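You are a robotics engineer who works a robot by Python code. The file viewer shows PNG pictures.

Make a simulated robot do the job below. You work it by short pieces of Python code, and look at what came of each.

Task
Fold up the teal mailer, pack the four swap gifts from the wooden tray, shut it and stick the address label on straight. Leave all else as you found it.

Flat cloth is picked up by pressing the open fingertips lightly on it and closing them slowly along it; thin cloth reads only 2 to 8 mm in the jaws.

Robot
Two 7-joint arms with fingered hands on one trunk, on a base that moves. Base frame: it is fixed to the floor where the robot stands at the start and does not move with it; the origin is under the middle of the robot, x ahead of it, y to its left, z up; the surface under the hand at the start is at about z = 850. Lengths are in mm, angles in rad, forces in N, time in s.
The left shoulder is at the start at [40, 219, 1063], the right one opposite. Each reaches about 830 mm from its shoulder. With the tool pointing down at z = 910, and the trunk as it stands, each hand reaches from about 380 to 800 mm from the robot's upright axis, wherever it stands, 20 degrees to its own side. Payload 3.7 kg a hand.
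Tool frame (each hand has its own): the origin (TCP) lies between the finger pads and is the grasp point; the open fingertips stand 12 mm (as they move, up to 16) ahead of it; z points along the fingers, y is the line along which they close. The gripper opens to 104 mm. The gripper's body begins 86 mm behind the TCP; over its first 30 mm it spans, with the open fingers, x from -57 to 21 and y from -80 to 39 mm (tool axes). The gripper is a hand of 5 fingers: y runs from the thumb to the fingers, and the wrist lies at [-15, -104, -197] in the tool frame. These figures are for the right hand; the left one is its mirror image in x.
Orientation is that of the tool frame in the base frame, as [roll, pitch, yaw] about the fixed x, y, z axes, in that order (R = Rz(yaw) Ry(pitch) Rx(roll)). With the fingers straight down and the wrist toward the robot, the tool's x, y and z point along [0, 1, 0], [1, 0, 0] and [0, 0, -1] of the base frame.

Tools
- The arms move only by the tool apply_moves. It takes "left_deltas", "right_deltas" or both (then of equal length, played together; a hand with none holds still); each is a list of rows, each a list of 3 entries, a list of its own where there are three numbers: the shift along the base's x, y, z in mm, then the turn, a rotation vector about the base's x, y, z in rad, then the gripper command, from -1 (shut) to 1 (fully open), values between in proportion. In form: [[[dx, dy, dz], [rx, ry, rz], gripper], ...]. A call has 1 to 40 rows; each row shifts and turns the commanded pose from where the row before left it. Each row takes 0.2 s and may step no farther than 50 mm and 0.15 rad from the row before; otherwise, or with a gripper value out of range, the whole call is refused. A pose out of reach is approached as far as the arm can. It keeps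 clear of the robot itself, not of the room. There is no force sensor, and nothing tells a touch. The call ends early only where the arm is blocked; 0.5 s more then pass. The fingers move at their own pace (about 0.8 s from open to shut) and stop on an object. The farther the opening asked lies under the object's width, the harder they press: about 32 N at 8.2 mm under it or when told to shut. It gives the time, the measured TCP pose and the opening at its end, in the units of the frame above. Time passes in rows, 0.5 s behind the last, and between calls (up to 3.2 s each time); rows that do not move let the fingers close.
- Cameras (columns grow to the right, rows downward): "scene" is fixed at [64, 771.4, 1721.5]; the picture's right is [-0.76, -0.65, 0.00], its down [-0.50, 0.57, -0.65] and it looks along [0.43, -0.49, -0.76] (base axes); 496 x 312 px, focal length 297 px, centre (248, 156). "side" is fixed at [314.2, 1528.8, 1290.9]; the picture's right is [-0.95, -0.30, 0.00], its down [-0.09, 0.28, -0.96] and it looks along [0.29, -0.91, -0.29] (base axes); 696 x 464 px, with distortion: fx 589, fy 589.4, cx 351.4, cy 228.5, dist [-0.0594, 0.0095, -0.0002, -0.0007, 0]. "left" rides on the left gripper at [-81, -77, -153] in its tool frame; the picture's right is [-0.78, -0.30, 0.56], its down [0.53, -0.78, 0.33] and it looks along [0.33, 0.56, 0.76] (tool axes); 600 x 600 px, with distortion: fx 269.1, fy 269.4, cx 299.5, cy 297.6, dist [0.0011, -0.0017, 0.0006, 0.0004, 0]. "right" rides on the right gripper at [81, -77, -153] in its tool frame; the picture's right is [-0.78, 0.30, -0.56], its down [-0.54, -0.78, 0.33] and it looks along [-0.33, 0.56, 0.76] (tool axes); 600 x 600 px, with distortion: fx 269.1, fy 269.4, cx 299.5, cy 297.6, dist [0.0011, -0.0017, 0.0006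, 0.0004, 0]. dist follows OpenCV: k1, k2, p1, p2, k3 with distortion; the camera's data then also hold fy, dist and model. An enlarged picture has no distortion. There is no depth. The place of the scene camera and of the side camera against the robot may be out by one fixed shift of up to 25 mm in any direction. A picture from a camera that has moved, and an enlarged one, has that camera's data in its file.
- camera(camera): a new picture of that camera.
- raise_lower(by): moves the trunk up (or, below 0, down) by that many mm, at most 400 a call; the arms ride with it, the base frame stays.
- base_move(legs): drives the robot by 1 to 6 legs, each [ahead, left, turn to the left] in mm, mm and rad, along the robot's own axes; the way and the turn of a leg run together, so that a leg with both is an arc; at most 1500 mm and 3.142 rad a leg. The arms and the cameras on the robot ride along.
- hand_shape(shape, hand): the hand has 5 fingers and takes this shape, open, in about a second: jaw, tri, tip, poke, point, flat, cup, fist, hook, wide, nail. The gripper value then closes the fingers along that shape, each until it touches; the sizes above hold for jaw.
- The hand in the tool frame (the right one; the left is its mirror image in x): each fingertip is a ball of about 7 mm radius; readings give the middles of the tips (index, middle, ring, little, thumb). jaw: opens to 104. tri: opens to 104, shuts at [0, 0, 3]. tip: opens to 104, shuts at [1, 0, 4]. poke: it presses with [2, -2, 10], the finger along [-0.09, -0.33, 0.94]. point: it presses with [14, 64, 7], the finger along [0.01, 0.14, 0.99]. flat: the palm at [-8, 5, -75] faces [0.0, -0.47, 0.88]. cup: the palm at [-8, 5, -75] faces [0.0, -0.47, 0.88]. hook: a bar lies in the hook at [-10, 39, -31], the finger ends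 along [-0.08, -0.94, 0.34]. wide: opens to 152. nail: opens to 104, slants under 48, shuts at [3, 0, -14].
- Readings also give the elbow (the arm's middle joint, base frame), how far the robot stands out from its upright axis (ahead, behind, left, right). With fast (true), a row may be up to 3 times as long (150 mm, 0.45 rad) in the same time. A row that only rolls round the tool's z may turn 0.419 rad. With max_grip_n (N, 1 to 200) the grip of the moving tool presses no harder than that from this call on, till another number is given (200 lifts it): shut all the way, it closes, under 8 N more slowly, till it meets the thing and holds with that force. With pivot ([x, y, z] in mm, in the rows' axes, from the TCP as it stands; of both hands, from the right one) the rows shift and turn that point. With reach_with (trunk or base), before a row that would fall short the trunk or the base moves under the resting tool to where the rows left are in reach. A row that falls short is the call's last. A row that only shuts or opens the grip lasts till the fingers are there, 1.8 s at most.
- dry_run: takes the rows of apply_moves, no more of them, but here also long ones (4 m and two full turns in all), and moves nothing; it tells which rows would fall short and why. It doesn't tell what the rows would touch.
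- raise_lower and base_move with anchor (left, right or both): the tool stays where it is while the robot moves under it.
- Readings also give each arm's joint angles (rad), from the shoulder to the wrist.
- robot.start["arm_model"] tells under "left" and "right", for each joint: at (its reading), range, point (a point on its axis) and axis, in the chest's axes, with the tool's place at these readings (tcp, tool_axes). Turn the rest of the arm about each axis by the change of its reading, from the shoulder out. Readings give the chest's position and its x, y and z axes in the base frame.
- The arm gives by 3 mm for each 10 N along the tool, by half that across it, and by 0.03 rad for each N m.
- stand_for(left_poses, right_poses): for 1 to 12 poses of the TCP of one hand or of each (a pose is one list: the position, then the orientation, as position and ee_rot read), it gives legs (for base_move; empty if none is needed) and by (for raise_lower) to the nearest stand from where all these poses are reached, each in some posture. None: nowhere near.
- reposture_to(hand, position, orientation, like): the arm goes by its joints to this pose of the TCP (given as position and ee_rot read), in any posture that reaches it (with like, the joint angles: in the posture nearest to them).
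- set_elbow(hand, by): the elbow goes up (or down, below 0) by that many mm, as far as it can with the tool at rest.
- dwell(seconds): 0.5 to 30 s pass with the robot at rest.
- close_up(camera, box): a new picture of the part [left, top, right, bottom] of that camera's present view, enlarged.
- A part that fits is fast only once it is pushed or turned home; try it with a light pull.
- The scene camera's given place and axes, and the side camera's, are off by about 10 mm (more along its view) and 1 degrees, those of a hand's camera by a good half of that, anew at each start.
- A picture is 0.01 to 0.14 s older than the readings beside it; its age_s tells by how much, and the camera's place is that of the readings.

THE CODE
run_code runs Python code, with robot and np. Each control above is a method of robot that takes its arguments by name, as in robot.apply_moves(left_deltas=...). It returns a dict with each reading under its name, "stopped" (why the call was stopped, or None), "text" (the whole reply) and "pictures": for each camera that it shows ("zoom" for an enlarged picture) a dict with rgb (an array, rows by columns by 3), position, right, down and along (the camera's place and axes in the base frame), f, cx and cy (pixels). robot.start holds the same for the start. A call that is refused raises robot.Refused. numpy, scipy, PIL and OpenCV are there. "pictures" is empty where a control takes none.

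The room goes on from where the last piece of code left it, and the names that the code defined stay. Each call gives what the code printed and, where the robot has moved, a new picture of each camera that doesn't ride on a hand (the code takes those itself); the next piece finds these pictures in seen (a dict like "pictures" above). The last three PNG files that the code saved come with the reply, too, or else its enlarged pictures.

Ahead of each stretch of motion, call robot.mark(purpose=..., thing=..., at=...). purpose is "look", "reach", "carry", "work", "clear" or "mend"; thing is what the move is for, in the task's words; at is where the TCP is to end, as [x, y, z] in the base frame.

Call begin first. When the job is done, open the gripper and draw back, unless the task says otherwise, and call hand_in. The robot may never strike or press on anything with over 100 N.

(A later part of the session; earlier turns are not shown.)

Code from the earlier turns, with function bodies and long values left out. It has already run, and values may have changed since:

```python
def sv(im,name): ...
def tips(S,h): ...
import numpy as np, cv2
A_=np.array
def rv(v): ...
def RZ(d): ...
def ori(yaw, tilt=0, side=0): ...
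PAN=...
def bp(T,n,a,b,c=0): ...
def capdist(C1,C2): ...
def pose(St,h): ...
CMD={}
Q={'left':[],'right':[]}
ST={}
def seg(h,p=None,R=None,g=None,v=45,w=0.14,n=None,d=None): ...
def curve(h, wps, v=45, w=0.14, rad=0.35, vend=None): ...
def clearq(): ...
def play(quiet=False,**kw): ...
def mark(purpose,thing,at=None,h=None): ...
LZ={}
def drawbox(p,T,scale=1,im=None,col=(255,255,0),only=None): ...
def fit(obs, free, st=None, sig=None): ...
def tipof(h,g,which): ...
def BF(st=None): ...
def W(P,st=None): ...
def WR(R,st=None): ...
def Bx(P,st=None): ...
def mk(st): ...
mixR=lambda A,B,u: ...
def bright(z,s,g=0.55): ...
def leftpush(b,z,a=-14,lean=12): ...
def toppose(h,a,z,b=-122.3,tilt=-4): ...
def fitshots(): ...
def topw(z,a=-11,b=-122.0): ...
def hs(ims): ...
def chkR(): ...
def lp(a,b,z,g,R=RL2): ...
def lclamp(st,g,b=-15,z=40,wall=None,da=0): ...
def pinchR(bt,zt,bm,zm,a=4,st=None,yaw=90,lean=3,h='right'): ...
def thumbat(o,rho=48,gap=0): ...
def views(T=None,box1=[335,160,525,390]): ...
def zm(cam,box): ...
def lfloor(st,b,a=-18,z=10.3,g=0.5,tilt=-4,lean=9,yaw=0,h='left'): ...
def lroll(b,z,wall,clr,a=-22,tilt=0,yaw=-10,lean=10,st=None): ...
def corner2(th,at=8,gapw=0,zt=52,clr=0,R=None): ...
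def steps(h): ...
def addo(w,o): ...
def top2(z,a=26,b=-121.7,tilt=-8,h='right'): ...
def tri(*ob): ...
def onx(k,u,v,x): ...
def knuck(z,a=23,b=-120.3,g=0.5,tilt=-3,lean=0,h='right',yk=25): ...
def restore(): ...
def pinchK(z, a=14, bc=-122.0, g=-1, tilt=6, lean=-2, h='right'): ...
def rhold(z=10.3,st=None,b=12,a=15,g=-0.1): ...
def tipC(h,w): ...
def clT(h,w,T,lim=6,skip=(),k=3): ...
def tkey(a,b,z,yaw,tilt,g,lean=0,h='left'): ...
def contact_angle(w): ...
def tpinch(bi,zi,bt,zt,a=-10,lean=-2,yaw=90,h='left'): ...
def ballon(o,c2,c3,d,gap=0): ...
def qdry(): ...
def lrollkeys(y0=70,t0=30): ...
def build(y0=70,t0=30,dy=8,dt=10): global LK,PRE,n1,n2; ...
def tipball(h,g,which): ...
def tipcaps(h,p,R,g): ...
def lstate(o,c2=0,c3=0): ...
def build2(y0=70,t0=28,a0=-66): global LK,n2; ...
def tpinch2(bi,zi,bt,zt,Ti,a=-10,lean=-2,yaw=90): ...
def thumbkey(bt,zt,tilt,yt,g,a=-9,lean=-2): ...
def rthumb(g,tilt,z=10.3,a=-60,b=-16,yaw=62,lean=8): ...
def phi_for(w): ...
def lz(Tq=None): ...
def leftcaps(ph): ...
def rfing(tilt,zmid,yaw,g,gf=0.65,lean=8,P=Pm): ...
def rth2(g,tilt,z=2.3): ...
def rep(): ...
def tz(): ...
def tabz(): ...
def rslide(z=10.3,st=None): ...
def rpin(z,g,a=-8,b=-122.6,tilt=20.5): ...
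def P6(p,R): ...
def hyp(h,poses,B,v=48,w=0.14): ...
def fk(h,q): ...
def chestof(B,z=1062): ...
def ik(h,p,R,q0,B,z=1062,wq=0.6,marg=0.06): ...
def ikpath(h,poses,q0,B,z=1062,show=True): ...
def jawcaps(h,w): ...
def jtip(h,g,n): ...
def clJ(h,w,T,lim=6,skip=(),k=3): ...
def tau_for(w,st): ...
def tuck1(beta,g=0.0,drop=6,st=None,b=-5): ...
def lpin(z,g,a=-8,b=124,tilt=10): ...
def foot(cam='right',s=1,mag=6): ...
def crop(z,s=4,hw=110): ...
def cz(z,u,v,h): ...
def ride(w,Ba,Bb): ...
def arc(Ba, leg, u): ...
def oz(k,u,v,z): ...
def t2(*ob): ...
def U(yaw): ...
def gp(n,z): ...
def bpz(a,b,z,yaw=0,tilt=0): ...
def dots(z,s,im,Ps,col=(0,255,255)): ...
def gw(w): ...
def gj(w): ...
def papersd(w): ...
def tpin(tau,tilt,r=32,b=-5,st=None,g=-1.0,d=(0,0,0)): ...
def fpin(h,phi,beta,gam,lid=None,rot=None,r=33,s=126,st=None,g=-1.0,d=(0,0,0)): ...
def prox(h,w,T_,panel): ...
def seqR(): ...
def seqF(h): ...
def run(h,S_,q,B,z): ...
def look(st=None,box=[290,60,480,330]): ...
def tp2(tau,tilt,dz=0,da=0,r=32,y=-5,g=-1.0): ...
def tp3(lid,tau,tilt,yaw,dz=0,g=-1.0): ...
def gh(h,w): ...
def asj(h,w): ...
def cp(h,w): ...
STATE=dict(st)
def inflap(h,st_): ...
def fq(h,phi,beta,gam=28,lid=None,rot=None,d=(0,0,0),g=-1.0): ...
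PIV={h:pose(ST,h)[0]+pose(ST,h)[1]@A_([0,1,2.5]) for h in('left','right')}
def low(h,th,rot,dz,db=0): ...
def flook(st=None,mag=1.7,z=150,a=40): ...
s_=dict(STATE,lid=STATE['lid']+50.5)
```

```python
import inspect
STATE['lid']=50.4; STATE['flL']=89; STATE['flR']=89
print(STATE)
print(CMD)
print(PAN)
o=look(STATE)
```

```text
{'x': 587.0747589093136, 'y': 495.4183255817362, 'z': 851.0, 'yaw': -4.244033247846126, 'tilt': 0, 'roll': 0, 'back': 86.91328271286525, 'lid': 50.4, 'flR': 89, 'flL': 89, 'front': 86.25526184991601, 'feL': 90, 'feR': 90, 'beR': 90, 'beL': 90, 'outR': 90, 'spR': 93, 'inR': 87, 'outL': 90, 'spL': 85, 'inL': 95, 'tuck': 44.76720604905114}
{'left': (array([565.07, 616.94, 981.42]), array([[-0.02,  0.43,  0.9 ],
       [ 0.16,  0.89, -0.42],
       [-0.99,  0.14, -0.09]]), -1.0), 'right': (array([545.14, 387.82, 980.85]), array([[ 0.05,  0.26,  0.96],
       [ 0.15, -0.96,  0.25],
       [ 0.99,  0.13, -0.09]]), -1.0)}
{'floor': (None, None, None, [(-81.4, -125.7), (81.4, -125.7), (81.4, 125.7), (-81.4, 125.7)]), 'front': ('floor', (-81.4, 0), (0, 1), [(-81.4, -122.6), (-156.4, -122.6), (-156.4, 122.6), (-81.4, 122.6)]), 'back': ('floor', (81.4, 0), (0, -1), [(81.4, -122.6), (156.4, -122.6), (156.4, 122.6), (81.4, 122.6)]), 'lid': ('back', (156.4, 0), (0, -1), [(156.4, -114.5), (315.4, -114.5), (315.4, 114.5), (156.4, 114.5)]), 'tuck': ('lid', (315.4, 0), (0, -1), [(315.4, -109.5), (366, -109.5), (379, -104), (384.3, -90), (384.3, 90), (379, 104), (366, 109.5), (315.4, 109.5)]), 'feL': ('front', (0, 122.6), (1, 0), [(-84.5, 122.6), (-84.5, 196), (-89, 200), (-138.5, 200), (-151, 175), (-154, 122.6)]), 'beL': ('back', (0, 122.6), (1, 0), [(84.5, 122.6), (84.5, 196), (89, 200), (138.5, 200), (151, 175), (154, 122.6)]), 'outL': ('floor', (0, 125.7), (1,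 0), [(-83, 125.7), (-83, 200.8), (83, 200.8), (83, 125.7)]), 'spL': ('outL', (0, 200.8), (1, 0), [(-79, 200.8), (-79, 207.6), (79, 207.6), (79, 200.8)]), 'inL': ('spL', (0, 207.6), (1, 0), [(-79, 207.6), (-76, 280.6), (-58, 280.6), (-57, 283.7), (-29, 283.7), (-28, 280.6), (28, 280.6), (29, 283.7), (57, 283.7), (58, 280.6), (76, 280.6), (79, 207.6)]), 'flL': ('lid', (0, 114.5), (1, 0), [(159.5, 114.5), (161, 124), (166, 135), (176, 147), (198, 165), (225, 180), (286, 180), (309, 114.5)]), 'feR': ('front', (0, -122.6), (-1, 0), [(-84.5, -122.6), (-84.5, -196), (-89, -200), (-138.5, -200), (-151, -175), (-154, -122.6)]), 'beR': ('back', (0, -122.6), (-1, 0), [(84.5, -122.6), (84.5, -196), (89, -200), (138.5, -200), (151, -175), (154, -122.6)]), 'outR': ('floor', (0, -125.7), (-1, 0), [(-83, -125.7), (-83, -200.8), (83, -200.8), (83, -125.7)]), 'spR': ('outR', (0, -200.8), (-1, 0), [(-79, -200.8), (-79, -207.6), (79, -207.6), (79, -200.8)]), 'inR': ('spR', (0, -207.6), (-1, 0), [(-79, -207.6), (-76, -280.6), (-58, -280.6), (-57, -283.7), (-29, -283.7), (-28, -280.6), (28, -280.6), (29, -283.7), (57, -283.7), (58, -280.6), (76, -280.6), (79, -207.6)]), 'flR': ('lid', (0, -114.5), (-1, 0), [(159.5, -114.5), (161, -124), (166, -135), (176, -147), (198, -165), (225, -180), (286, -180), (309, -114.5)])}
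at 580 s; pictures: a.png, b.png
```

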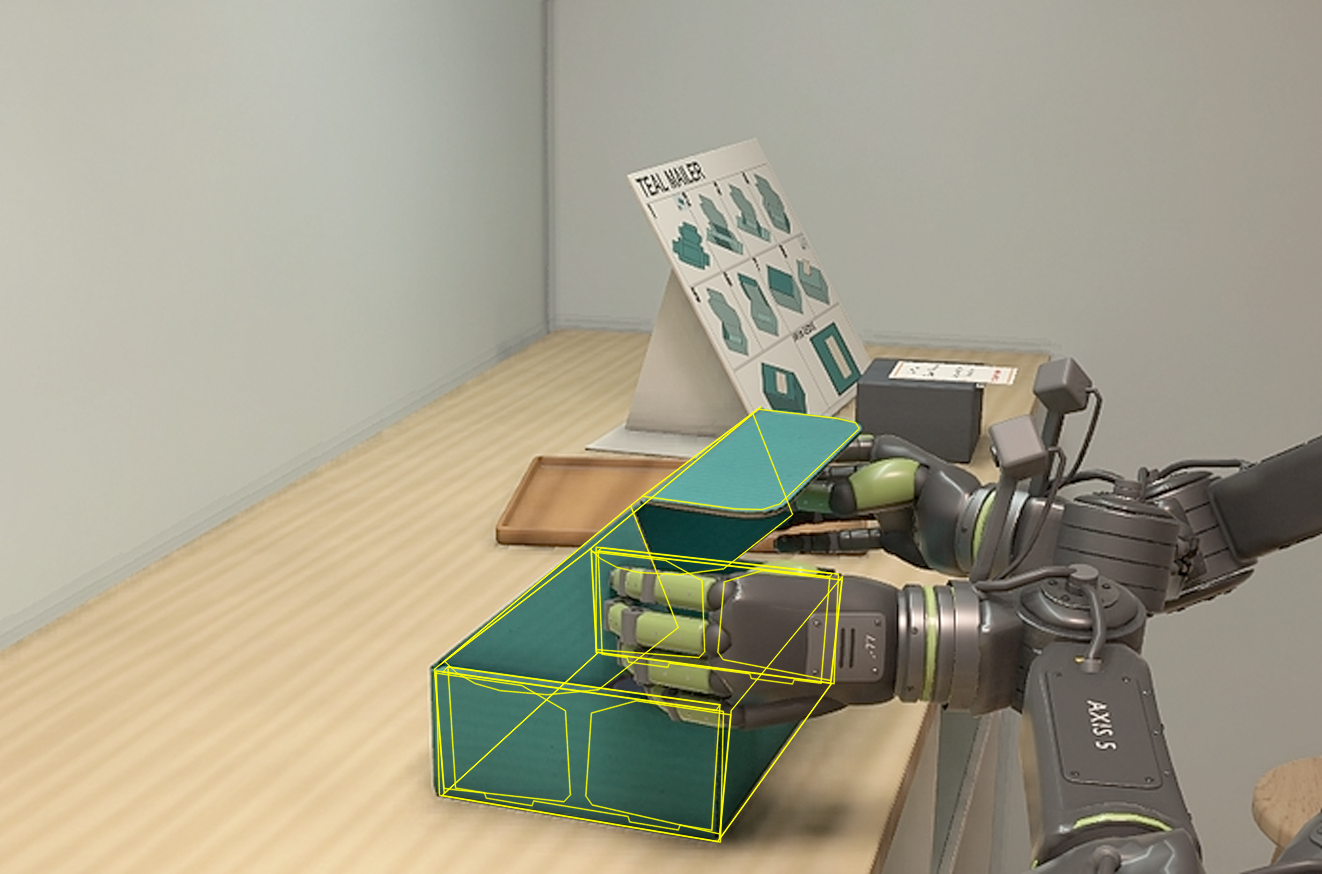

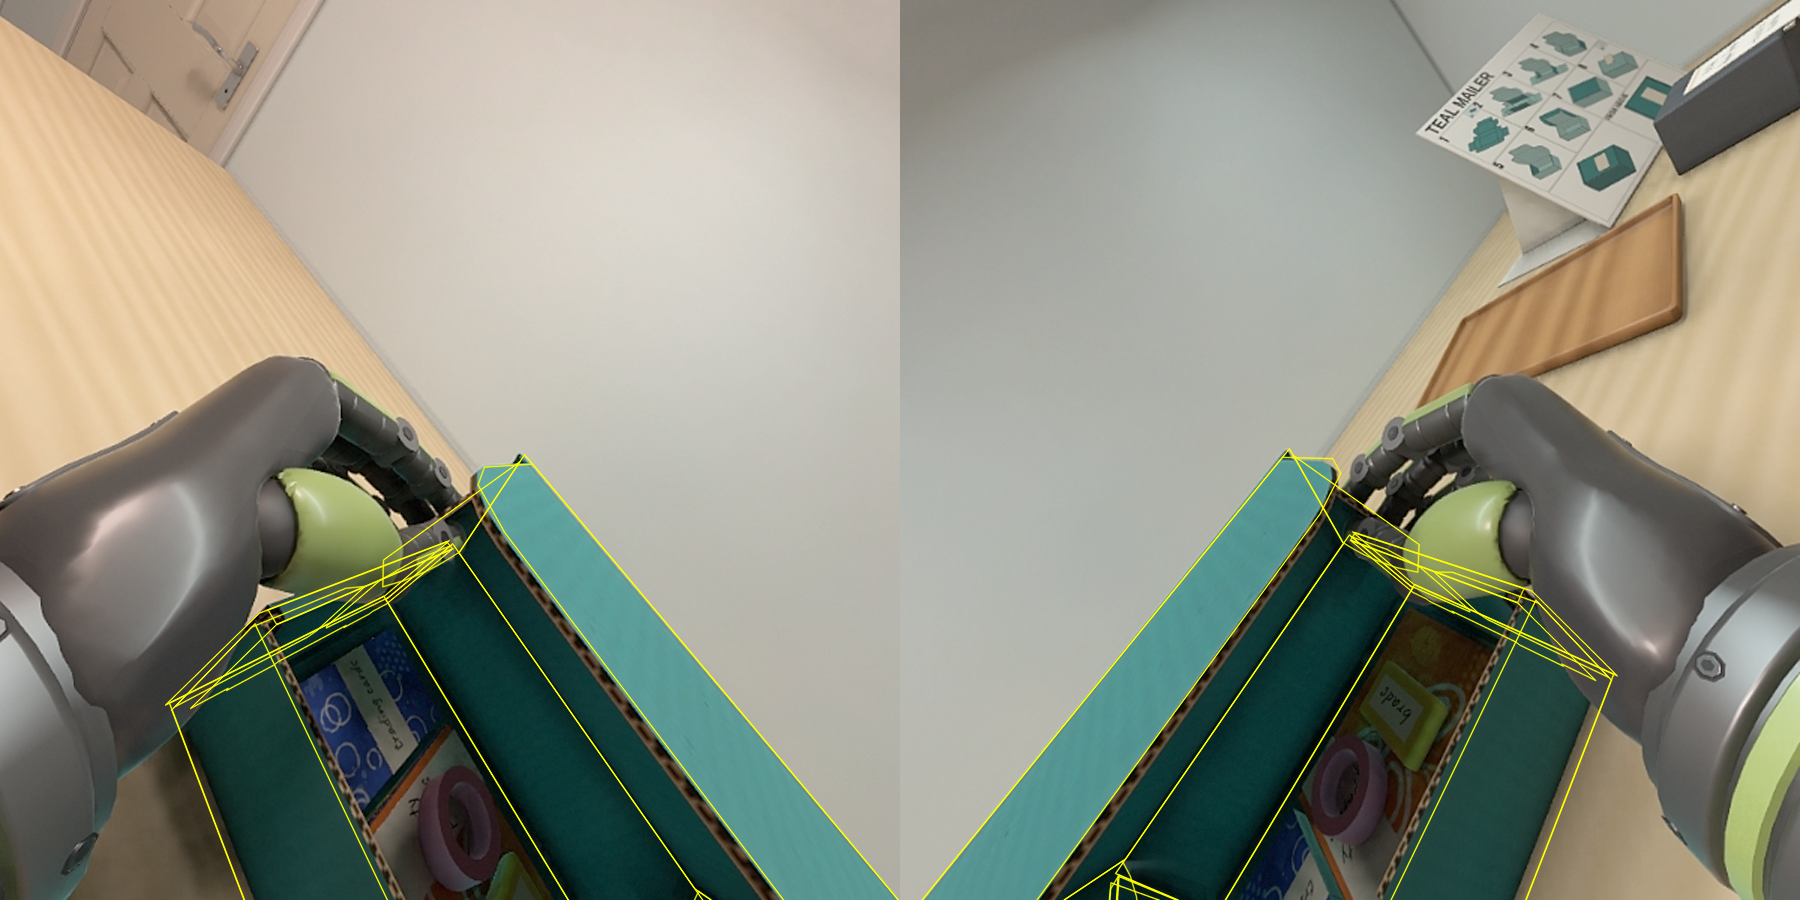

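```python
np.set_printoptions(precision=1,suppress=True,linewidth=170)
T=mk(STATE)
for nm,a in [('hinge',156.4),('lid mid',240),('crease',315.4)]:
    print(nm,Bx(bp(T,'lid',a,0,0)),Bx(bp(T,'lid',a,0,1.5)),Bx(bp(T,'lid',a,0,-1.5)))
print('tuck tip',Bx(bp(T,'tuck',384.3,0,0)))
print('front top',Bx(bp(T,'front',-156.4,50,0)),Bx(bp(T,'front',-156.4,50,1.5)))
print(ori(0,0)); print(ori(0,30).round(2)); print(ori(0,0,20).round(2))
for w in [0,20,44,54,70,104]:
    print(w,[ (n,jtip('right',gj(w),n).round(1)) for n in ['index','middle','ring','little','thumb']])
C=jawcaps('right',(np.zeros(3),np.eye(3),gj(50)))
for c in C: print(c)
print(ST.keys())
```

```text
hinge [85.4  0.  76.4] [84.4 -0.  75.3] [86.5 -0.  77.5]
lid mid [ 24.   -0.  133.1] [ 23.  -0. 132.] [ 25.    0.  134.2]
crease [-31.4   0.  184.2] [-32.5  -0.  183.1] [-30.4  -0.  185.3]
tuck tip [-100.3   -0.   181.7]
front top [-86.3  50.   76.3] [-84.8  50.   76.4]
[[ 0.  1.  0.]
 [ 1.  0.  0.]
 [ 0.  0. -1.]]
[[ 0.   0.9  0.5]
 [ 1.   0.   0. ]
 [ 0.   0.5 -0.9]]
[[ 0.   1.   0. ]
 [ 0.9  0.   0.3]
 [ 0.3  0.  -0.9]]
0 [('index', array([6., 7., 4.])), ('middle', array([-11.,   7.,   4.])), ('ring', array([-27.,   8.,   0.])), ('little', array([-42.,  12.,  -9.])), ('thumb', array([ 0., -8.,  3.]))]
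20 [('index', array([ 6. , 17. ,  3.8])), ('middle', array([-11.,  17.,   4.])), ('ring', array([-27.2,  18. ,   0. ])), ('little', array([-42.2,  20.7, -10.9])), ('thumb', array([  0. , -17.8,   2.8]))]
44 [('index', array([ 6. , 29. ,  3.6])), ('middle', array([-11.,  29.,   4.])), ('ring', array([-27.4,  30. ,   0. ])), ('little', array([-42.4,  31. , -13.2])), ('thumb', array([  0. , -29.6,   2.6]))]
54 [('index', array([ 6. , 34. ,  3.5])), ('middle', array([-11.,  34.,   4.])), ('ring', array([-27.5,  35. ,   0. ])), ('little', array([-42.5,  35.4, -14.2])), ('thumb', array([  0. , -34.5,   2.5]))]
70 [('index', array([ 6. , 42. ,  3.3])), ('middle', array([-11.,  42.,   4.])), ('ring', array([-27.7,  43. ,   0. ])), ('little', array([-42.7,  42.3, -15.7])), ('thumb', array([  0. , -42.3,   2.3]))]
104 [('index', array([ 6., 59.,  3.])), ('middle', array([-11.,  59.,   4.])), ('ring', array([-28.,  60.,   0.])), ('little', array([-43.,  57., -19.])), ('thumb', array([  0., -59.,   2.]))]
('index', array([ 6. , 32. ,  3.5]), array([  6.5,  36.2, -13.4]), 7.5)
('indexD', array([  6.5,  36.2, -13.4]), array([  7.4,  37.2, -40.1]), 8.5)
('indexP', array([  7.4,  37.2, -40.1]), array([  9.,  22., -87.]), 9.5)
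('indexM', array([  9.,  22., -87.]), array([   4.2,  -45. , -128. ]), 15.0)
('middle', array([-11.,  32.,   4.]), array([-11. ,  38.7, -13.8]), 7.5)
('middleD', array([-11. ,  38.7, -13.8]), array([-11. ,  42.2, -41.9]), 8.5)
('middleP', array([-11. ,  42.2, -41.9]), array([-11.,  26., -92.]), 9.5)
('middleM', array([-11.,  26., -92.]), array([ -11.8,  -45. , -128. ]), 15.0)
('ring', array([-27.5,  33. ,   0. ]), array([-27.8,  37.8, -16.4]), 7.5)
('ringD', array([-27.8,  37.8, -16.4]), array([-28.2,  39.2, -42.1]), 8.5)
('ringP', array([-28.2,  39.2, -42.1]), array([-29.,  23., -87.]), 9.5)
('ringM', array([-29.,  23., -87.]), array([ -26.2,  -45. , -128. ]), 15.0)
('little', array([-42.5,  33.6, -13.8]), array([-42.9,  35.1, -27.3]), 7.5)
('littleD', array([-42.9,  35.1, -27.3]), array([-43.7,  33.1, -47.9]), 8.5)
('littleP', array([-43.7,  33.1, -47.9]), array([-45.,  16., -82.]), 9.5)
('littleM', array([-45.,  16., -82.]), array([ -39.,  -45., -128.]), 15.0)
('thumb', array([  0. , -32.5,   2.5]), array([  0. , -42.7, -17.5]), 7.5)
('thumbD', array([  0. , -42.7, -17.5]), array([  0. , -42.9, -53.6]), 9.5)
('thumbB', array([  0. , -41.4, -66. ]), array([  0., -38., -95.]), 16.0)
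('heel', array([  -2.,  -42., -112.]), array([ -35.,  -42., -112.]), 20.0)
('flange', array([ -15.,  -68., -149.]), array([ -15.,  -90., -178.]), 36.0)
('wrist', array([ -15., -104., -197.]), array([ -15., -104., -197.]), 58.0)
('cam', array([  86.,  -86., -165.]), array([  86.,  -86., -165.]), 24.0)
dict_keys(['stopped', 'text', 'time_s', 'left_position', 'left_ee_rot', 'left_gripper_width', 'left_shape', 'left_fingertips', 'left_joint angles', 'left_elbow', 'right_position', 'right_ee_rot', 'right_gripper_width', 'right_shape', 'right_fingertips', 'right_joint angles', 'right_elbow', "left joints allow a turn about the tool's z of", "right joints allow a turn about the tool's z of", 'trunk travel left (down, up)', 'robot x, y, heading', 'stands out', 'chest position', 'chest axes'])
at 580 s; pictures: none, as the robot has not moved
```

```python
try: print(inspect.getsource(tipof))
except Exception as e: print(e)
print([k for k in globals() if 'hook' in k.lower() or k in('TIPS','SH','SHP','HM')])
BASE=ST['robot x, y, heading']; CZ=ST['chest position'][2]; print(BASE,CZ)
HG=A_([85.4,76.4])
def u2(d): return A_([np.cos(np.radians(d)),np.sin(np.radians(d))])
def vgrip(e,tau,r=46,w=50,bt=45,fo=8.8,to=8.8,H=None):
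    H=HG if H is None else H
    C=H+159*u2(180-e); dt=180-e+tau; Pt=C+r*u2(dt)+to*u2(dt-90)
    th=jtip('right',gj(w),'thumb')[1:]; fi=jtip('right',gj(w),'middle')[1:]; d=np.linalg.norm(fi-th)
    n=u2(90-e); l=u2(-e); h=fo-(Pt-C)@n; x=np.sqrt(d*d-h*h); Pf=Pt+h*n+x*l
    t=np.degrees(np.arctan2(*(Pf-Pt)[::-1]))+np.degrees(np.arctan2(fi[1]-th[1],fi[0]-th[0]))
    R=ori(0,t); p=A_([Pt[0],bt,Pt[1]])-R@jtip('right',gj(w),'thumb')
    return p,t,(Pf-C)@l,Pt,Pf,C+69*u2(dt)
def stl(e,tau,**k):
    s=dict(STATE); s['lid']=180-e-s['back']; s['tuck']=tau; s.update(k); return s
for w in (50,60):
  q=A_(ST['right_joint angles'])
  for e,tau in [(43,45),(43,55),(38,70),(33,90),(29,103),(25,106),(21,106),(25,115)]:
    p,t,s,Pt,Pf,tip=vgrip(e,tau,w=w); ww=(W(p),WR(ori(0,t)),gj(w)); q,er=ik('right',ww[0],ww[1],q,BASE,CZ)
    print(w,e,tau,p,round(t),round(s),'th',Pt,'f',Pf,'tip',tip,np.array2string(q,precision=2),round(er,1),clJ('right',ww,mk(stl(e,tau)),k=4))
```

```text
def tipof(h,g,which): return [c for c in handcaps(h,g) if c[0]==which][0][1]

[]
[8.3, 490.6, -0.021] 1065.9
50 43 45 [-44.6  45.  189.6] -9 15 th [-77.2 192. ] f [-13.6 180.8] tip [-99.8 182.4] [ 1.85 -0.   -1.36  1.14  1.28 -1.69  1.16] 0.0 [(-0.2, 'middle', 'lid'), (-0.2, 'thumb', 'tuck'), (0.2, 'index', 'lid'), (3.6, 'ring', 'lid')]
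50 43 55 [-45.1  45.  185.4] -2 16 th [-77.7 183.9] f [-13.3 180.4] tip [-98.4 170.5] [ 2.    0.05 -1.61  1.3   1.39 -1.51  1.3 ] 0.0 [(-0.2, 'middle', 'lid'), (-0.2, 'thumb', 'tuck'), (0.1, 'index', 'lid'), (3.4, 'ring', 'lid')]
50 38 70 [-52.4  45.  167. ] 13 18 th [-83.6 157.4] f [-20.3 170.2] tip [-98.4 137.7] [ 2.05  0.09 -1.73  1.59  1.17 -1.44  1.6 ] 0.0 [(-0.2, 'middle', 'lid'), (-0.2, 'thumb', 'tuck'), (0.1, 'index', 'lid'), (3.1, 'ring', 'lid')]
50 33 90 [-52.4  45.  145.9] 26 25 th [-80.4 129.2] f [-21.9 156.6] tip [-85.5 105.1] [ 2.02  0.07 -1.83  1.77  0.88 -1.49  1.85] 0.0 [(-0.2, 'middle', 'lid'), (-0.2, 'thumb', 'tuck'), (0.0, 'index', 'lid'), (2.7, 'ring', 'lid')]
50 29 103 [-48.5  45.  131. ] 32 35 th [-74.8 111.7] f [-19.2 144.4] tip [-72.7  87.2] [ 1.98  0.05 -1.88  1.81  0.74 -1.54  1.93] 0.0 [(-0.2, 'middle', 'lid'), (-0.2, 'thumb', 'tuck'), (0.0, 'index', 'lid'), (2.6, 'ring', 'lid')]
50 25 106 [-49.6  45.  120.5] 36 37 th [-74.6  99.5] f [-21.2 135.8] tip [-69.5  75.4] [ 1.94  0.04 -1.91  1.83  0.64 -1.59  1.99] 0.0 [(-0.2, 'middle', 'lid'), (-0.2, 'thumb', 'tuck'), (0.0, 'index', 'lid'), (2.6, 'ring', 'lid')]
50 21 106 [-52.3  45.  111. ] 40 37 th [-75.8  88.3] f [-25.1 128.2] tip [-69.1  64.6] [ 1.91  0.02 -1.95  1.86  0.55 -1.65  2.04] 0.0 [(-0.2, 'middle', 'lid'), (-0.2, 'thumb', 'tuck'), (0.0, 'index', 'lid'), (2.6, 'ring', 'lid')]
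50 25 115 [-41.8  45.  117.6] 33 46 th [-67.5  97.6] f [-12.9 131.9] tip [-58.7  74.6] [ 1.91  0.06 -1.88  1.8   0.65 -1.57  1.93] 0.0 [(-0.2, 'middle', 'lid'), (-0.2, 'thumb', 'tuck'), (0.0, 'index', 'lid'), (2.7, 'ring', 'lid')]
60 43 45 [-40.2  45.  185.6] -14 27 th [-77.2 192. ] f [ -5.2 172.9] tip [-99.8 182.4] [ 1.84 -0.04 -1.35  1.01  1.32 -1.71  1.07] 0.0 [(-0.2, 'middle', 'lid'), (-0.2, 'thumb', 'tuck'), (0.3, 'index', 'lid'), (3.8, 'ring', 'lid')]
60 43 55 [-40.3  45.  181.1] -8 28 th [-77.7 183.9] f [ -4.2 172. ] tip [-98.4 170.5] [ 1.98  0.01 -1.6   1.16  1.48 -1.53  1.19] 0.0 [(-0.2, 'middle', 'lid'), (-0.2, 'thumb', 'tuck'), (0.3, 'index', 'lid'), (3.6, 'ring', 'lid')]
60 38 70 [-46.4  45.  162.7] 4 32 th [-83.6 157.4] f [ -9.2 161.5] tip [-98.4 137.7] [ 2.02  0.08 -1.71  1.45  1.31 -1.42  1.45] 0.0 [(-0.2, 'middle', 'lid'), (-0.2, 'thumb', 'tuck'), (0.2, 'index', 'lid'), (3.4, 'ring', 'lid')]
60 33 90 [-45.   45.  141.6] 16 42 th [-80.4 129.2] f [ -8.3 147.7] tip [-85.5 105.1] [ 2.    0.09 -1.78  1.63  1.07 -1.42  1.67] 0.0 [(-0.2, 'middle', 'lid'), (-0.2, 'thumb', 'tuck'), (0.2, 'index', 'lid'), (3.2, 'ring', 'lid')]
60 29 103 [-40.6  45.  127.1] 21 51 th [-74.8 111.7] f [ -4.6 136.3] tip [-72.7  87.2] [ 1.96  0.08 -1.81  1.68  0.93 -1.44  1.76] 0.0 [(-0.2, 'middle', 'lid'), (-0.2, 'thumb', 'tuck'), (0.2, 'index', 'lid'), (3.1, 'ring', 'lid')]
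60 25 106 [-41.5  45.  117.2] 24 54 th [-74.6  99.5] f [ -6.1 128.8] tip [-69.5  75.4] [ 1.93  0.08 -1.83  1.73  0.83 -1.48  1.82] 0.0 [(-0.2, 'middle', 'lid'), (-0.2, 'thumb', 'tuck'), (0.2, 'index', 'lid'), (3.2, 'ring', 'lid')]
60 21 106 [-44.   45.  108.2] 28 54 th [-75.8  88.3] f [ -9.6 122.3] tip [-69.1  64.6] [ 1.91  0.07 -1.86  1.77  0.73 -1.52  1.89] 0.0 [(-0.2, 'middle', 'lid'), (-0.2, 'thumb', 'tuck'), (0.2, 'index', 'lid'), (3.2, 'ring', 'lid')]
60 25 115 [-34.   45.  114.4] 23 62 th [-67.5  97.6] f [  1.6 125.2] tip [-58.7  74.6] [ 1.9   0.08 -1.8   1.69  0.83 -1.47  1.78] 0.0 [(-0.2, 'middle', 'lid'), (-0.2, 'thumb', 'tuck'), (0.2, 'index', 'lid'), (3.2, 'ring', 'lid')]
at 580 s; pictures: none, as the robot has not moved
```

```python
clearq(); T=mk(STATE); h='right'
p0,R0_,g0=CMD[h]; pb=Bx(p0); print(pb)
pv,tv,*_=vgrip(43,53,w=50); Rv=WR(ori(0,tv)); print(pv,tv)
seg(h,W(pb+[0,-3,0]),R0_,gw(26),n=2)
wps=[(W(pb+[-38,-8,0]),R0_,gw(30)),
     (W([-74,-160,150]),mixR(R0_,Rv,0.12),gw(30)),
     (W([-62,-165,215]),mixR(R0_,Rv,0.42),gw(36)),
     (W([-50,-80,250]),mixR(R0_,Rv,0.75),gw(46)),
     (W([-45,30,238]),mixR(R0_,Rv,0.97),gw(50)),
     (W(pv+[0,0,14]),Rv,gw(50))]
curve(h,wps,v=38,w=0.135,vend=12)
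print(len(Q[h]),steps(h),qdry())
q=A_(ST['right_joint angles']); CL=jawcaps('left',(CMD['left'][0],CMD['left'][1],-1))
for w_ in Q[h]:
    ww=asj(h,w_); q,er=ik(h,ww[0],ww[1],q,BASE,CZ)
    try: cd=capdist(jawcaps(h,ww),CL)
    except Exception as e: cd=str(e)
    print(Bx(w_[0]),np.array2string(q,precision=2),round(er,1),clJ(h,ww,T,lim=25,k=2),cd)
```

```text
[ -33.9 -110.4  131.3]
[-45.1  45.  186.3] -3.109745356185348
18 (np.float64(36.711180299772614), np.float64(0.1325925768627463)) every row is in reach
[ -33.9 -111.9  131.3] [ 0.56  0.22 -0.87  2.09 -0.86 -1.56  2.35] 0.0 [(-1.7, 'index', 'flR'), (0.6, 'middle', 'flR')] (np.float64(59.6), 'wrist', 'wrist')
[ -33.9 -113.4  131.3] [ 0.43  0.09 -0.72  2.1  -0.95 -1.4   2.23] 0.0 [(6.0, 'index', 'flR'), (8.2, 'middle', 'flR')] (np.float64(61.1), 'wrist', 'wrist')
[ -69.3 -121.8  133. ] [ 0.31  0.06 -0.7   2.23 -0.99 -1.39  2.12] 0.0 [(19.1, 'middle', 'flR'), (19.3, 'index', 'flR')] (np.float64(75.6), 'wrist', 'wrist')
[ -73.3 -147.3  144.4] [ 0.32  0.1  -0.58  2.36 -0.78 -1.4   1.87] 0.0 [] (np.float64(118.4), 'wrist', 'wrist')
[ -72.4 -159.6  158.1] [ 0.38  0.1  -0.47  2.42 -0.58 -1.47  1.64] 0.0 [] (np.float64(148.9), 'wrist', 'wrist')
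[ -69.6 -161.8  173.8] [ 0.48  0.06 -0.38  2.43 -0.43 -1.58  1.43] 0.0 [] (np.float64(170.9), 'wrist', 'wrist')
[ -66.7 -163.   189.6] [ 0.6   0.02 -0.3   2.41 -0.31 -1.71  1.23] 0.0 [] (np.float64(189.6), 'cam', 'cam')
[ -63.8 -162.2  204.6] [ 0.72 -0.03 -0.23  2.36 -0.22 -1.84  1.06] 0.0 [] (np.float64(198.4), 'cam', 'cam')
[ -61.  -154.8  216.9] [ 0.83 -0.09 -0.18  2.29 -0.2  -1.95  0.91] 0.0 [] (np.float64(201.1), 'cam', 'cam')
[ -58.3 -138.9  225.8] [ 0.89 -0.34 -0.06  2.2  -0.38 -1.95  0.57] 4.0 [] (np.float64(196.2), 'cam', 'cam')
[ -55.7 -120.1  233.5] [ 0.94 -0.34 -0.08  2.09 -0.37 -1.95  0.53] 20.9 [] (np.float64(190.0), 'cam', 'cam')
[ -53.  -100.9  241. ] [ 1.   -0.34 -0.1   1.97 -0.34 -1.95  0.49] 36.9 [] (np.float64(180.4), 'thumbD', 'cam')
[-50.6 -78.3 246.2] [ 1.07 -0.34 -0.13  1.82 -0.3  -1.95  0.48] 50.4 [] (np.float64(166.0), 'thumbD', 'cam')
[-48.6 -48.3 246.5] [ 1.16 -0.34 -0.18  1.64 -0.24 -1.95  0.49] 59.3 [] (np.float64(146.8), 'thumbD', 'cam')
[-46.9 -11.8 242.6] [ 1.31 -0.34 -0.27  1.37 -0.11 -1.95  0.56] 60.3 [] (np.float64(125.3), 'thumbD', 'cam')
[-45.3  24.4 237.1] [ 1.88  0.08 -1.27  1.29  1.18 -1.74  1.23] 0.0 [] (np.float64(109.0), 'thumbD', 'cam')
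[-45.1  39.3 214.7] [ 2.04  0.05 -1.58  1.25  1.44 -1.54  1.26] 0.0 [(21.9, 'middle', 'lid'), (22.0, 'thumb', 'tuck')] (np.float64(86.9), 'thumb', 'thumbB')
[-45.1  45.  200.3] [ 2.07  0.03 -1.68  1.24  1.51 -1.47  1.26] 0.0 [(8.0, 'thumb', 'tuck'), (10.9, 'middle', 'lid')] (np.float64(73.4), 'thumb', 'thumbB')
at 580 s; pictures: scene, side
```

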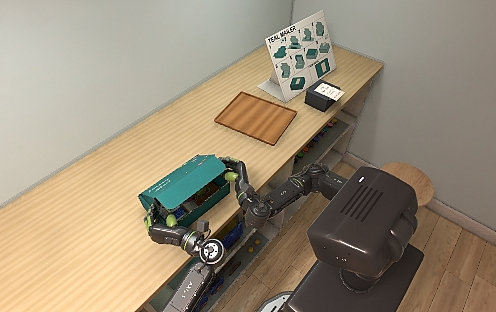

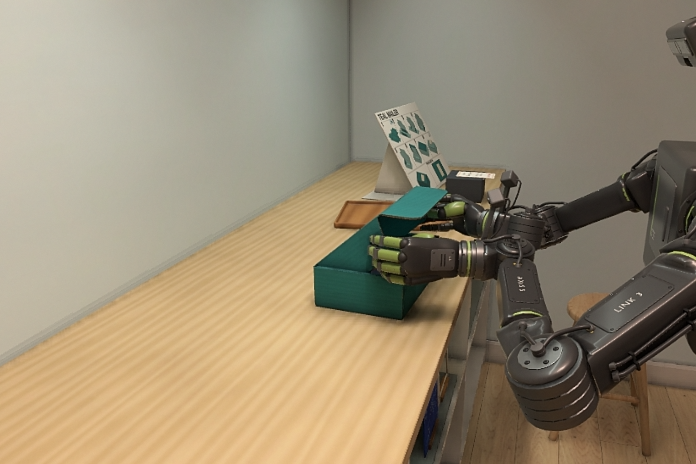

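```python
clearq(); R2=WR(ori(0,22))
seg(h,W(pb+[0,-3,0]),R0_,gw(26),n=2)
wps=[(W(pb+[-36,-8,0]),R0_,gw(30)),
     (W([-70,-152,150]),mixR(R0_,R2,0.14),gw(30)),
     (W([-58,-152,208]),mixR(R0_,R2,0.48),gw(36)),
     (W([-48,-70,232]),mixR(R0_,R2,0.88),gw(46)),
     (W([-45,25,224]),WR(ori(0,8)),gw(50)),
     (W(pv+[0,0,12]),Rv,gw(50))]
curve(h,wps,v=34,w=0.125,vend=12)
print(len(Q[h]),steps(h),qdry())
bad=False
for w_ in Q[h][2:]:
    ww=asj(h,w_); c=clJ(h,ww,T,lim=25,k=2); print(Bx(w_[0]),c)
    if c and c[0][0]<5: bad=True
if not bad and steps(h)[1]<0.15:
    mark('reach','teal mailer lid and tuck flap',h='right'); play(max_grip_n=26)
    print(ST['right_joint angles'],ST['right_gripper_width']); print(Bx(tips(ST,'right')))
    flook(STATE)
```

```text
19 (np.float64(33.0595277228866), np.float64(0.12322206842792455)) every row is in reach
[ -66.2 -120.3  132.7] [(16.6, 'index', 'flR'), (16.9, 'middle', 'flR')]
[ -69.9 -139.2  142.9] [(21.4, 'thumb', 'flR')]
[ -68.9 -150.4  154.3] []
[ -66.4 -152.   167.2] [(22.6, 'thumbD', 'tuck'), (23.3, 'thumb', 'tuck')]
[ -63.7 -152.   180.3] [(17.7, 'thumb', 'tuck'), (18.2, 'thumbD', 'tuck')]
[ -61.  -151.5  193.2] [(16.9, 'thumb', 'tuck'), (18.4, 'thumbD', 'tuck')]
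[ -58.5 -147.3  204. ] [(15.2, 'thumb', 'tuck'), (19.2, 'thumbD', 'tuck')]
[ -56.3 -137.4  211.8] [(11.5, 'thumb', 'tuck'), (18.4, 'thumbD', 'tuck')]
[ -54.4 -122.1  216.7] [(9.9, 'thumb', 'tuck'), (17.9, 'thumbD', 'tuck')]
[ -52.4 -106.4  221.4] [(13.9, 'thumb', 'tuck'), (22.7, 'thumbD', 'tuck')]
[-50.5 -90.1 225.8] [(18.3, 'thumb', 'tuck')]
[-48.7 -70.7 229.2] [(22.2, 'thumb', 'tuck')]
[-47.2 -44.9 229.8] [(24.5, 'thumb', 'tuck')]
[-46.2 -13.2 227.2] [(24.8, 'thumb', 'tuck')]
[-45.2  18.2 224.2] [(25.0, 'thumb', 'tuck')]
[-45.1  35.4 210.7] [(15.3, 'thumb', 'tuck'), (21.1, 'middle', 'lid')]
[-45.1  45.  198.3] [(6.0, 'thumb', 'tuck'), (9.4, 'middle', 'lid')]
l at [564.6 616.4 981.8] off [-0.5 -0.5  0.4] [-0.6 -0.6  0.4] w 0.1 q [ 1.   0.7 -1.3  2.2 -0.5 -1.6  2.8] elb [275.9, 887.8, 927.6]
r at [ 547.7  543.3 1047.7] off [ 2.3 -0.3 -0.1] [0.2 0.1 0. ] w 48.5 q [ 1.8  0.  -1.2  1.3  1.1 -1.8  1.2] elb [355.8, 278.2, 1143.6]
t 584.5 stopped None chest [10.0, 493.0, 1066.8]
[1.789, 0.019, -1.248, 1.257, 1.103, -1.758, 1.182] 48.5
[[-10.7  51.2 191.8]
 [-10.6  33.9 192.4]
 [-10.8  16.8 196.3]
 [ -8.1   2.2 207.6]
 [-75.6  44.3 196.5]]
at 585 s; pictures: scene, side, b.png, c.png, a.png
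```

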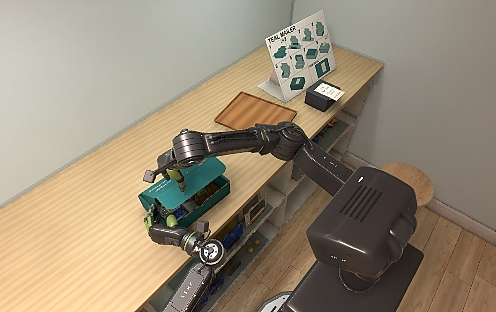

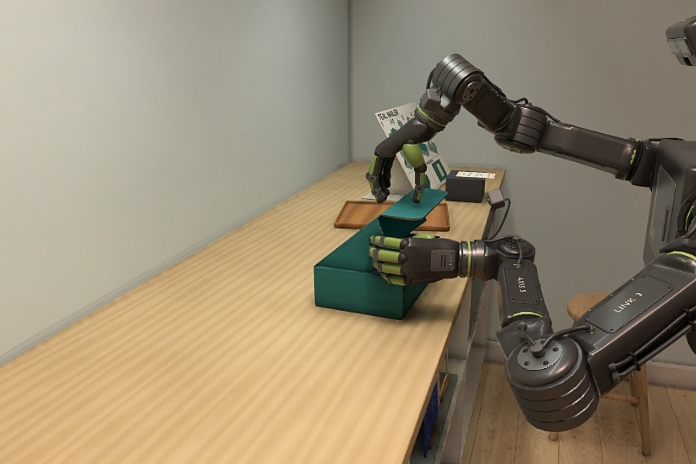

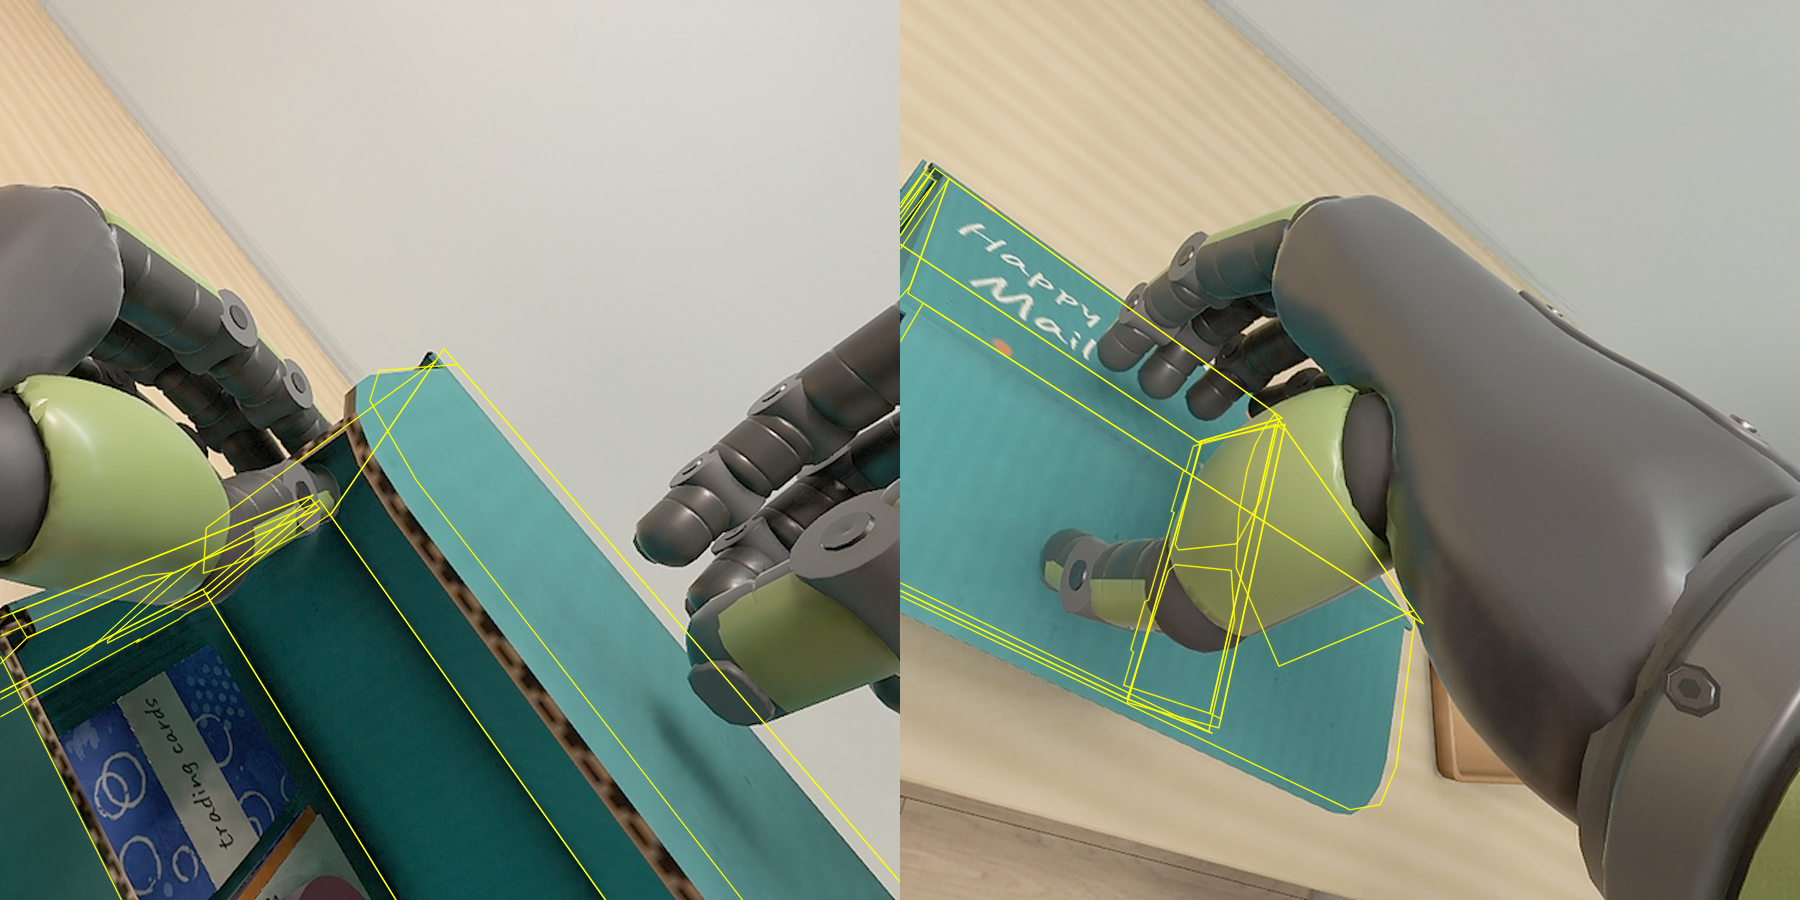

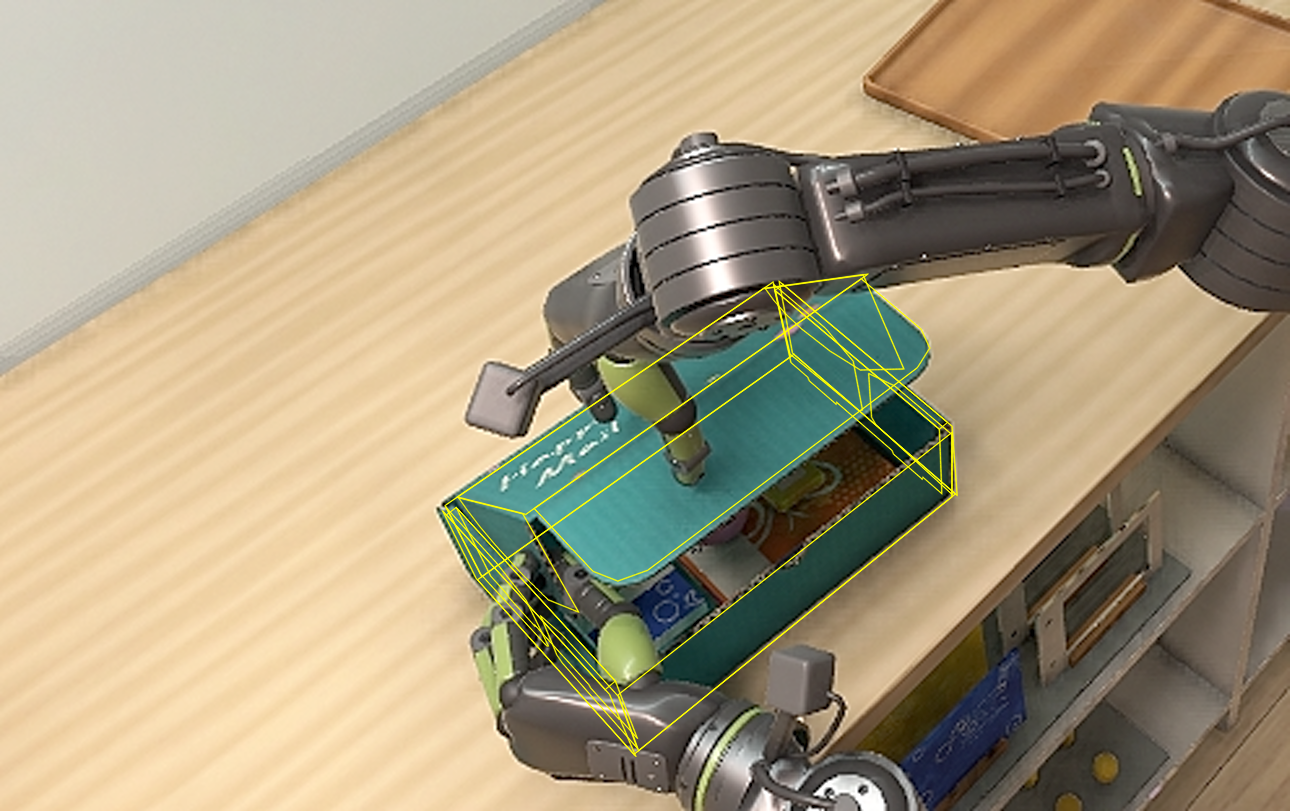

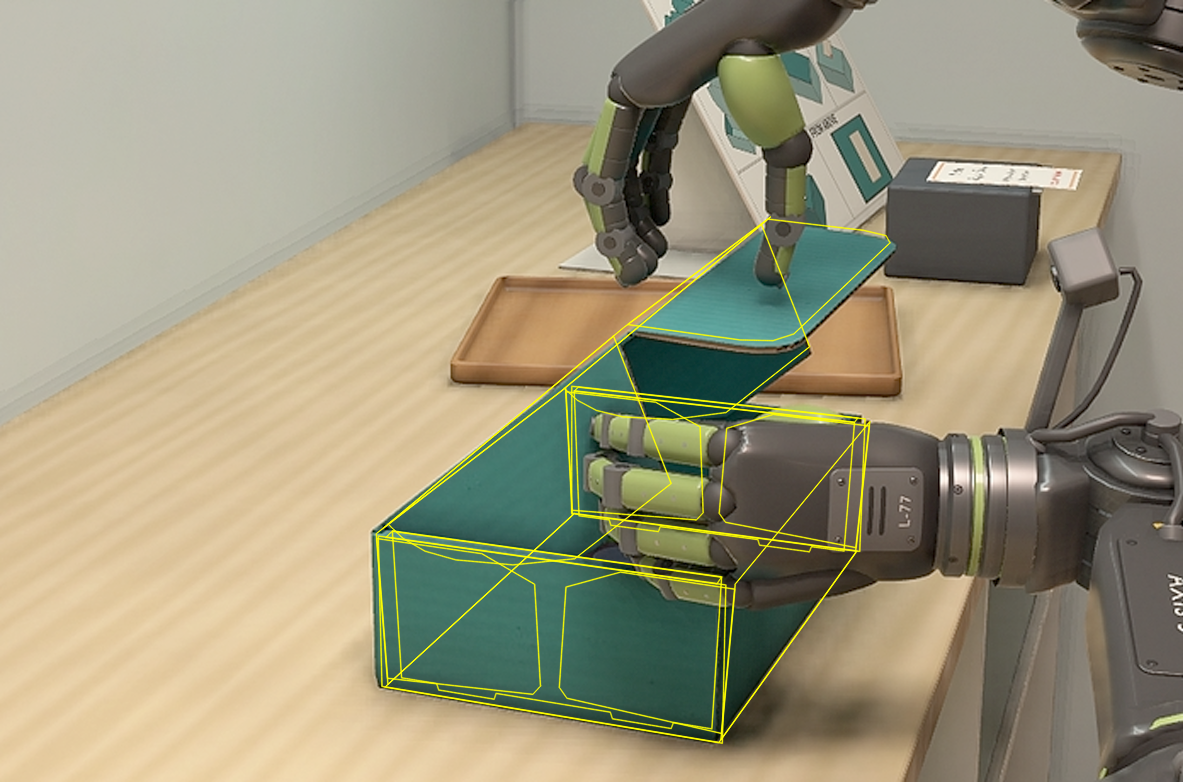

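```python
st=fit([('z1',723,742,'outL',-83,125.7,-1.5),('z1',379,687,'outL',83,125.7,-1.5),('z1',620,334,'lid',315.4,114.5,0),('z1',896,247,'tuck',384.3,-90,0),
        ('l',428,355,'lid',315.4,114.5,0),('r',1352,811,'tuck',384.3,-90,0),('s',957,493,'outR',-83,-125.7,-1.5),('s',636,755,'outL',-83,125.7,-1.5),('z1',865,420,'front',-156.4,-122.6,0),('z1',735,583,'front',-156.4,122.6,0)],
       ['x','y','yaw','lid','tuck','front'],STATE)
for z in (15,25):
    print([Bx(oz('l',u,v,851+z),st) for u,v in [(212,645),(297,805),(62,738),(120,690)]])
T_=mk(st); z1=LZ['z1'][0]; sv(drawbox(z1,T_,1.7,bright(z1,1.7,0.7)),'a.png')
```

```text
{'x': 587.9, 'y': 495.6, 'yaw': -3.9, 'lid': 51.8, 'tuck': 23.1, 'front': 86.6} res [  1.1   0.5   3.8  23.8   1.  149.1   0.8   1.8   0.4   0.4]
[array([ 47.9, 100. ,  16.5]), array([41.6, 34.9, 16.5]), array([-33. , 101.7,  16.5]), array([ -4.7, 104.5,  16.5])]
[array([35.6, 99.2, 26.5]), array([29.7, 37.4, 26.5]), array([-41.2, 100.8,  26.5]), array([-14.3, 103.5,  26.5])]
at 585 s; pictures: a.png
```

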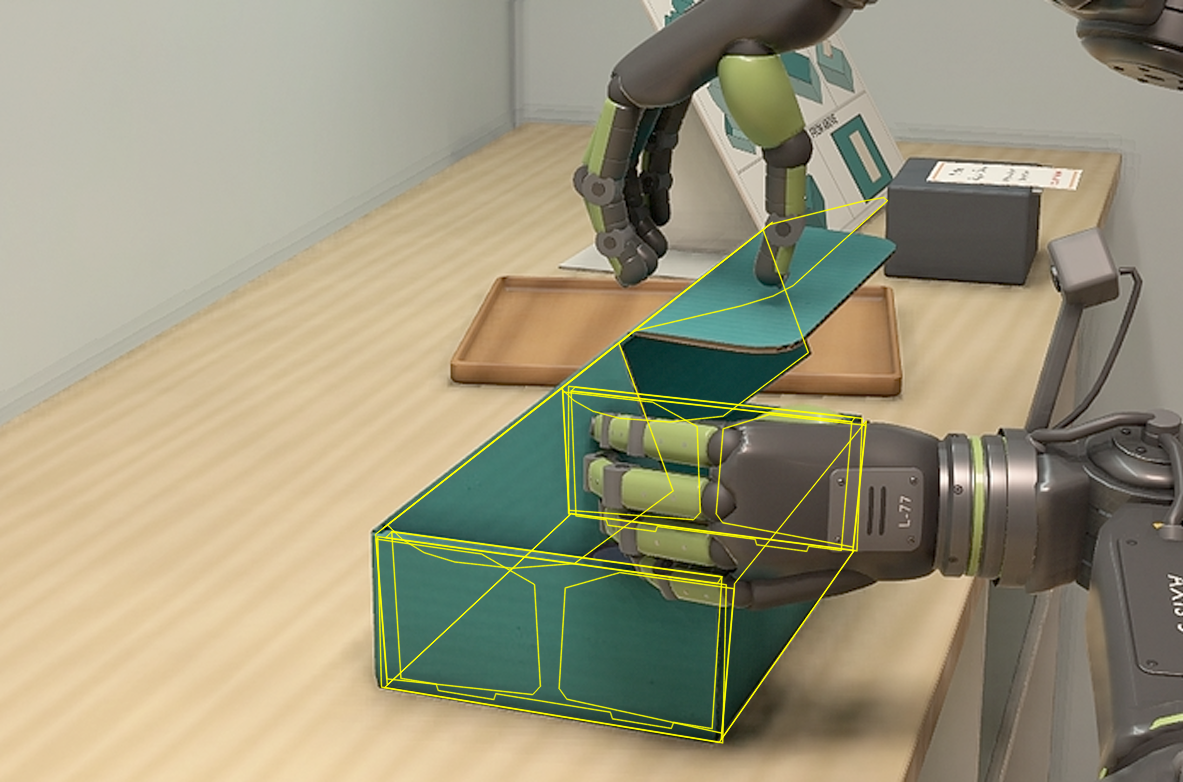

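```python
st=fit([('z1',723,742,'outL',-83,125.7,-1.5),('z1',379,687,'outL',83,125.7,-1.5),('z1',622,336,'lid',315.4,114.5,0),('z1',896,247,'tuck',384.3,-90,0),
        ('l',428,355,'lid',315.4,114.5,0),('r',452,811,'tuck',384.3,-90,0),('s',957,493,'outR',-83,-125.7,-1.5),('s',636,755,'outL',-83,125.7,-1.5),('z1',865,420,'front',-156.4,-122.6,0),('z1',735,583,'front',-156.4,122.6,0)],
       ['x','y','yaw','lid','tuck','front'],STATE)
STATE.update(st); T=mk(STATE)
HG=Bx(bp(T,'lid',156.4,0,0))[[0,2]]; print(HG,180-STATE['back']-STATE['lid'])
clearq(); h='right'
pv,tv,*_=vgrip(41.3,56,w=50); print(pv,tv)
# left release path
pl,Rl,_=CMD['left']; plb=Bx(pl); print(plb, (BF()[1].T@Rl).round(2))
def hsL(psi,pitch=0,roll=0):
    z=A_([np.cos(np.radians(psi)),-np.sin(np.radians(psi)),0]); y=A_([-z[1],z[0],0]); R=np.column_stack([np.cross(y,z),y,z])
    f=0.88*y+0.47*z; f/=np.linalg.norm(f); n=np.cross([0,0,1],f)
    return rv(n*np.radians(pitch))@rv(f*np.radians(roll))@R
for psi in (55,65,75):
  for pit in (10,20,30):
    R=hsL(psi,pit); tip=A_([11,38,-10.]); p=A_([95,95,52])-R@tip; wr=p+R@A_([15,-104,-197])
    q,er=ik('left',W(p),WR(R),A_(ST['left_joint angles']),BASE,CZ)
    print(psi,pit,p,'wrist',wr,'heel',p+R@A_([35,-42,-112]),'cam',p+R@A_([-86,-86,-165]),np.array2string(q,precision=2),round(er,1))
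```

```text
{'x': 588.0, 'y': 495.2, 'yaw': -3.8, 'lid': 51.9, 'tuck': 41.9, 'front': 86.5} res [0.9 0.4 3.3 2.1 1.1 1.8 1.2 1.4 0.3 0.3]
[85.4 76.4] 41.15112478220025
[-48.3  45.  181. ] 0.6338422828866752
[-31.  119.9 131.9] [[-0.   0.4  0.9]
 [ 0.2  0.9 -0.4]
 [-1.   0.1 -0.1]]
55 10 [71.9 65.3 67.8] wrist [-126.1  167.    85.1] heel [-31.4 132.4  49. ] cam [-76.  153.2 179.2] [ 0.73  0.54 -0.77  1.66  0.15 -0.56  2.34] 0.0
55 20 [75.1 65.7 72.2] wrist [-117.2  168.1  121.2] heel [-30.1 132.5  70. ] cam [-51.6 156.1 205.5] [ 0.84  0.56 -0.82  1.67  0.4  -0.73  2.3 ] 0.0
55 30 [78.9 66.1 75.9] wrist [-102.2  169.9  155.2] heel [-25.2 133.1  90.5] cam [-23.1 159.6 227.2] [ 0.92  0.54 -0.8   1.62  0.62 -0.9   2.22] 0.0
65 10 [67.1 69.8 67.8] wrist [-110.2  204.3   85.1] heel [-23.  153.8  49. ] cam [-63.3 182.  179.2] [ 0.91  0.69 -1.02  1.59  0.41 -0.31  2.32] 0.0
65 20 [70.3 69.6 72.2] wrist [-101.2  203.8  121.2] heel [-21.7 153.7  70. ] cam [-38.8 180.7 205.5] [ 1.05  0.72 -1.12  1.59  0.74 -0.46  2.2 ] 0.0
65 30 [74.1 69.4 75.9] wrist [-86.2 203.  155.2] heel [-16.7 153.4  90.5] cam [-10.1 179.1 227.2] [ 0.98  0.61 -0.86  1.54  0.95 -0.77  1.93] 0.0
75 10 [63.2 75.  67.8] wrist [-88.1 238.3  85.1] heel [-11.  173.4  49. ] cam [-45.8 208.2 179.2] [ 0.76  0.58 -0.67  1.46  1.4  -0.45  1.12] 0.0
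75 20 [66.2 74.3 72.2] wrist [-79.4 236.3 121.2] heel [ -9.7 173.1  70. ] cam [-21.9 202.6 205.5] [ 0.88  0.62 -0.76  1.46  1.3  -0.6   1.39] 0.0
75 30 [70.  73.4 75.9] wrist [-64.7 232.8 155.2] heel [ -4.9 171.9  90.5] cam [  6.1 196.1 227.2] [ 0.95  0.56 -0.71  1.42  1.25 -0.84  1.49] 0.0
at 585 s; pictures: none, as the robot has not moved
```

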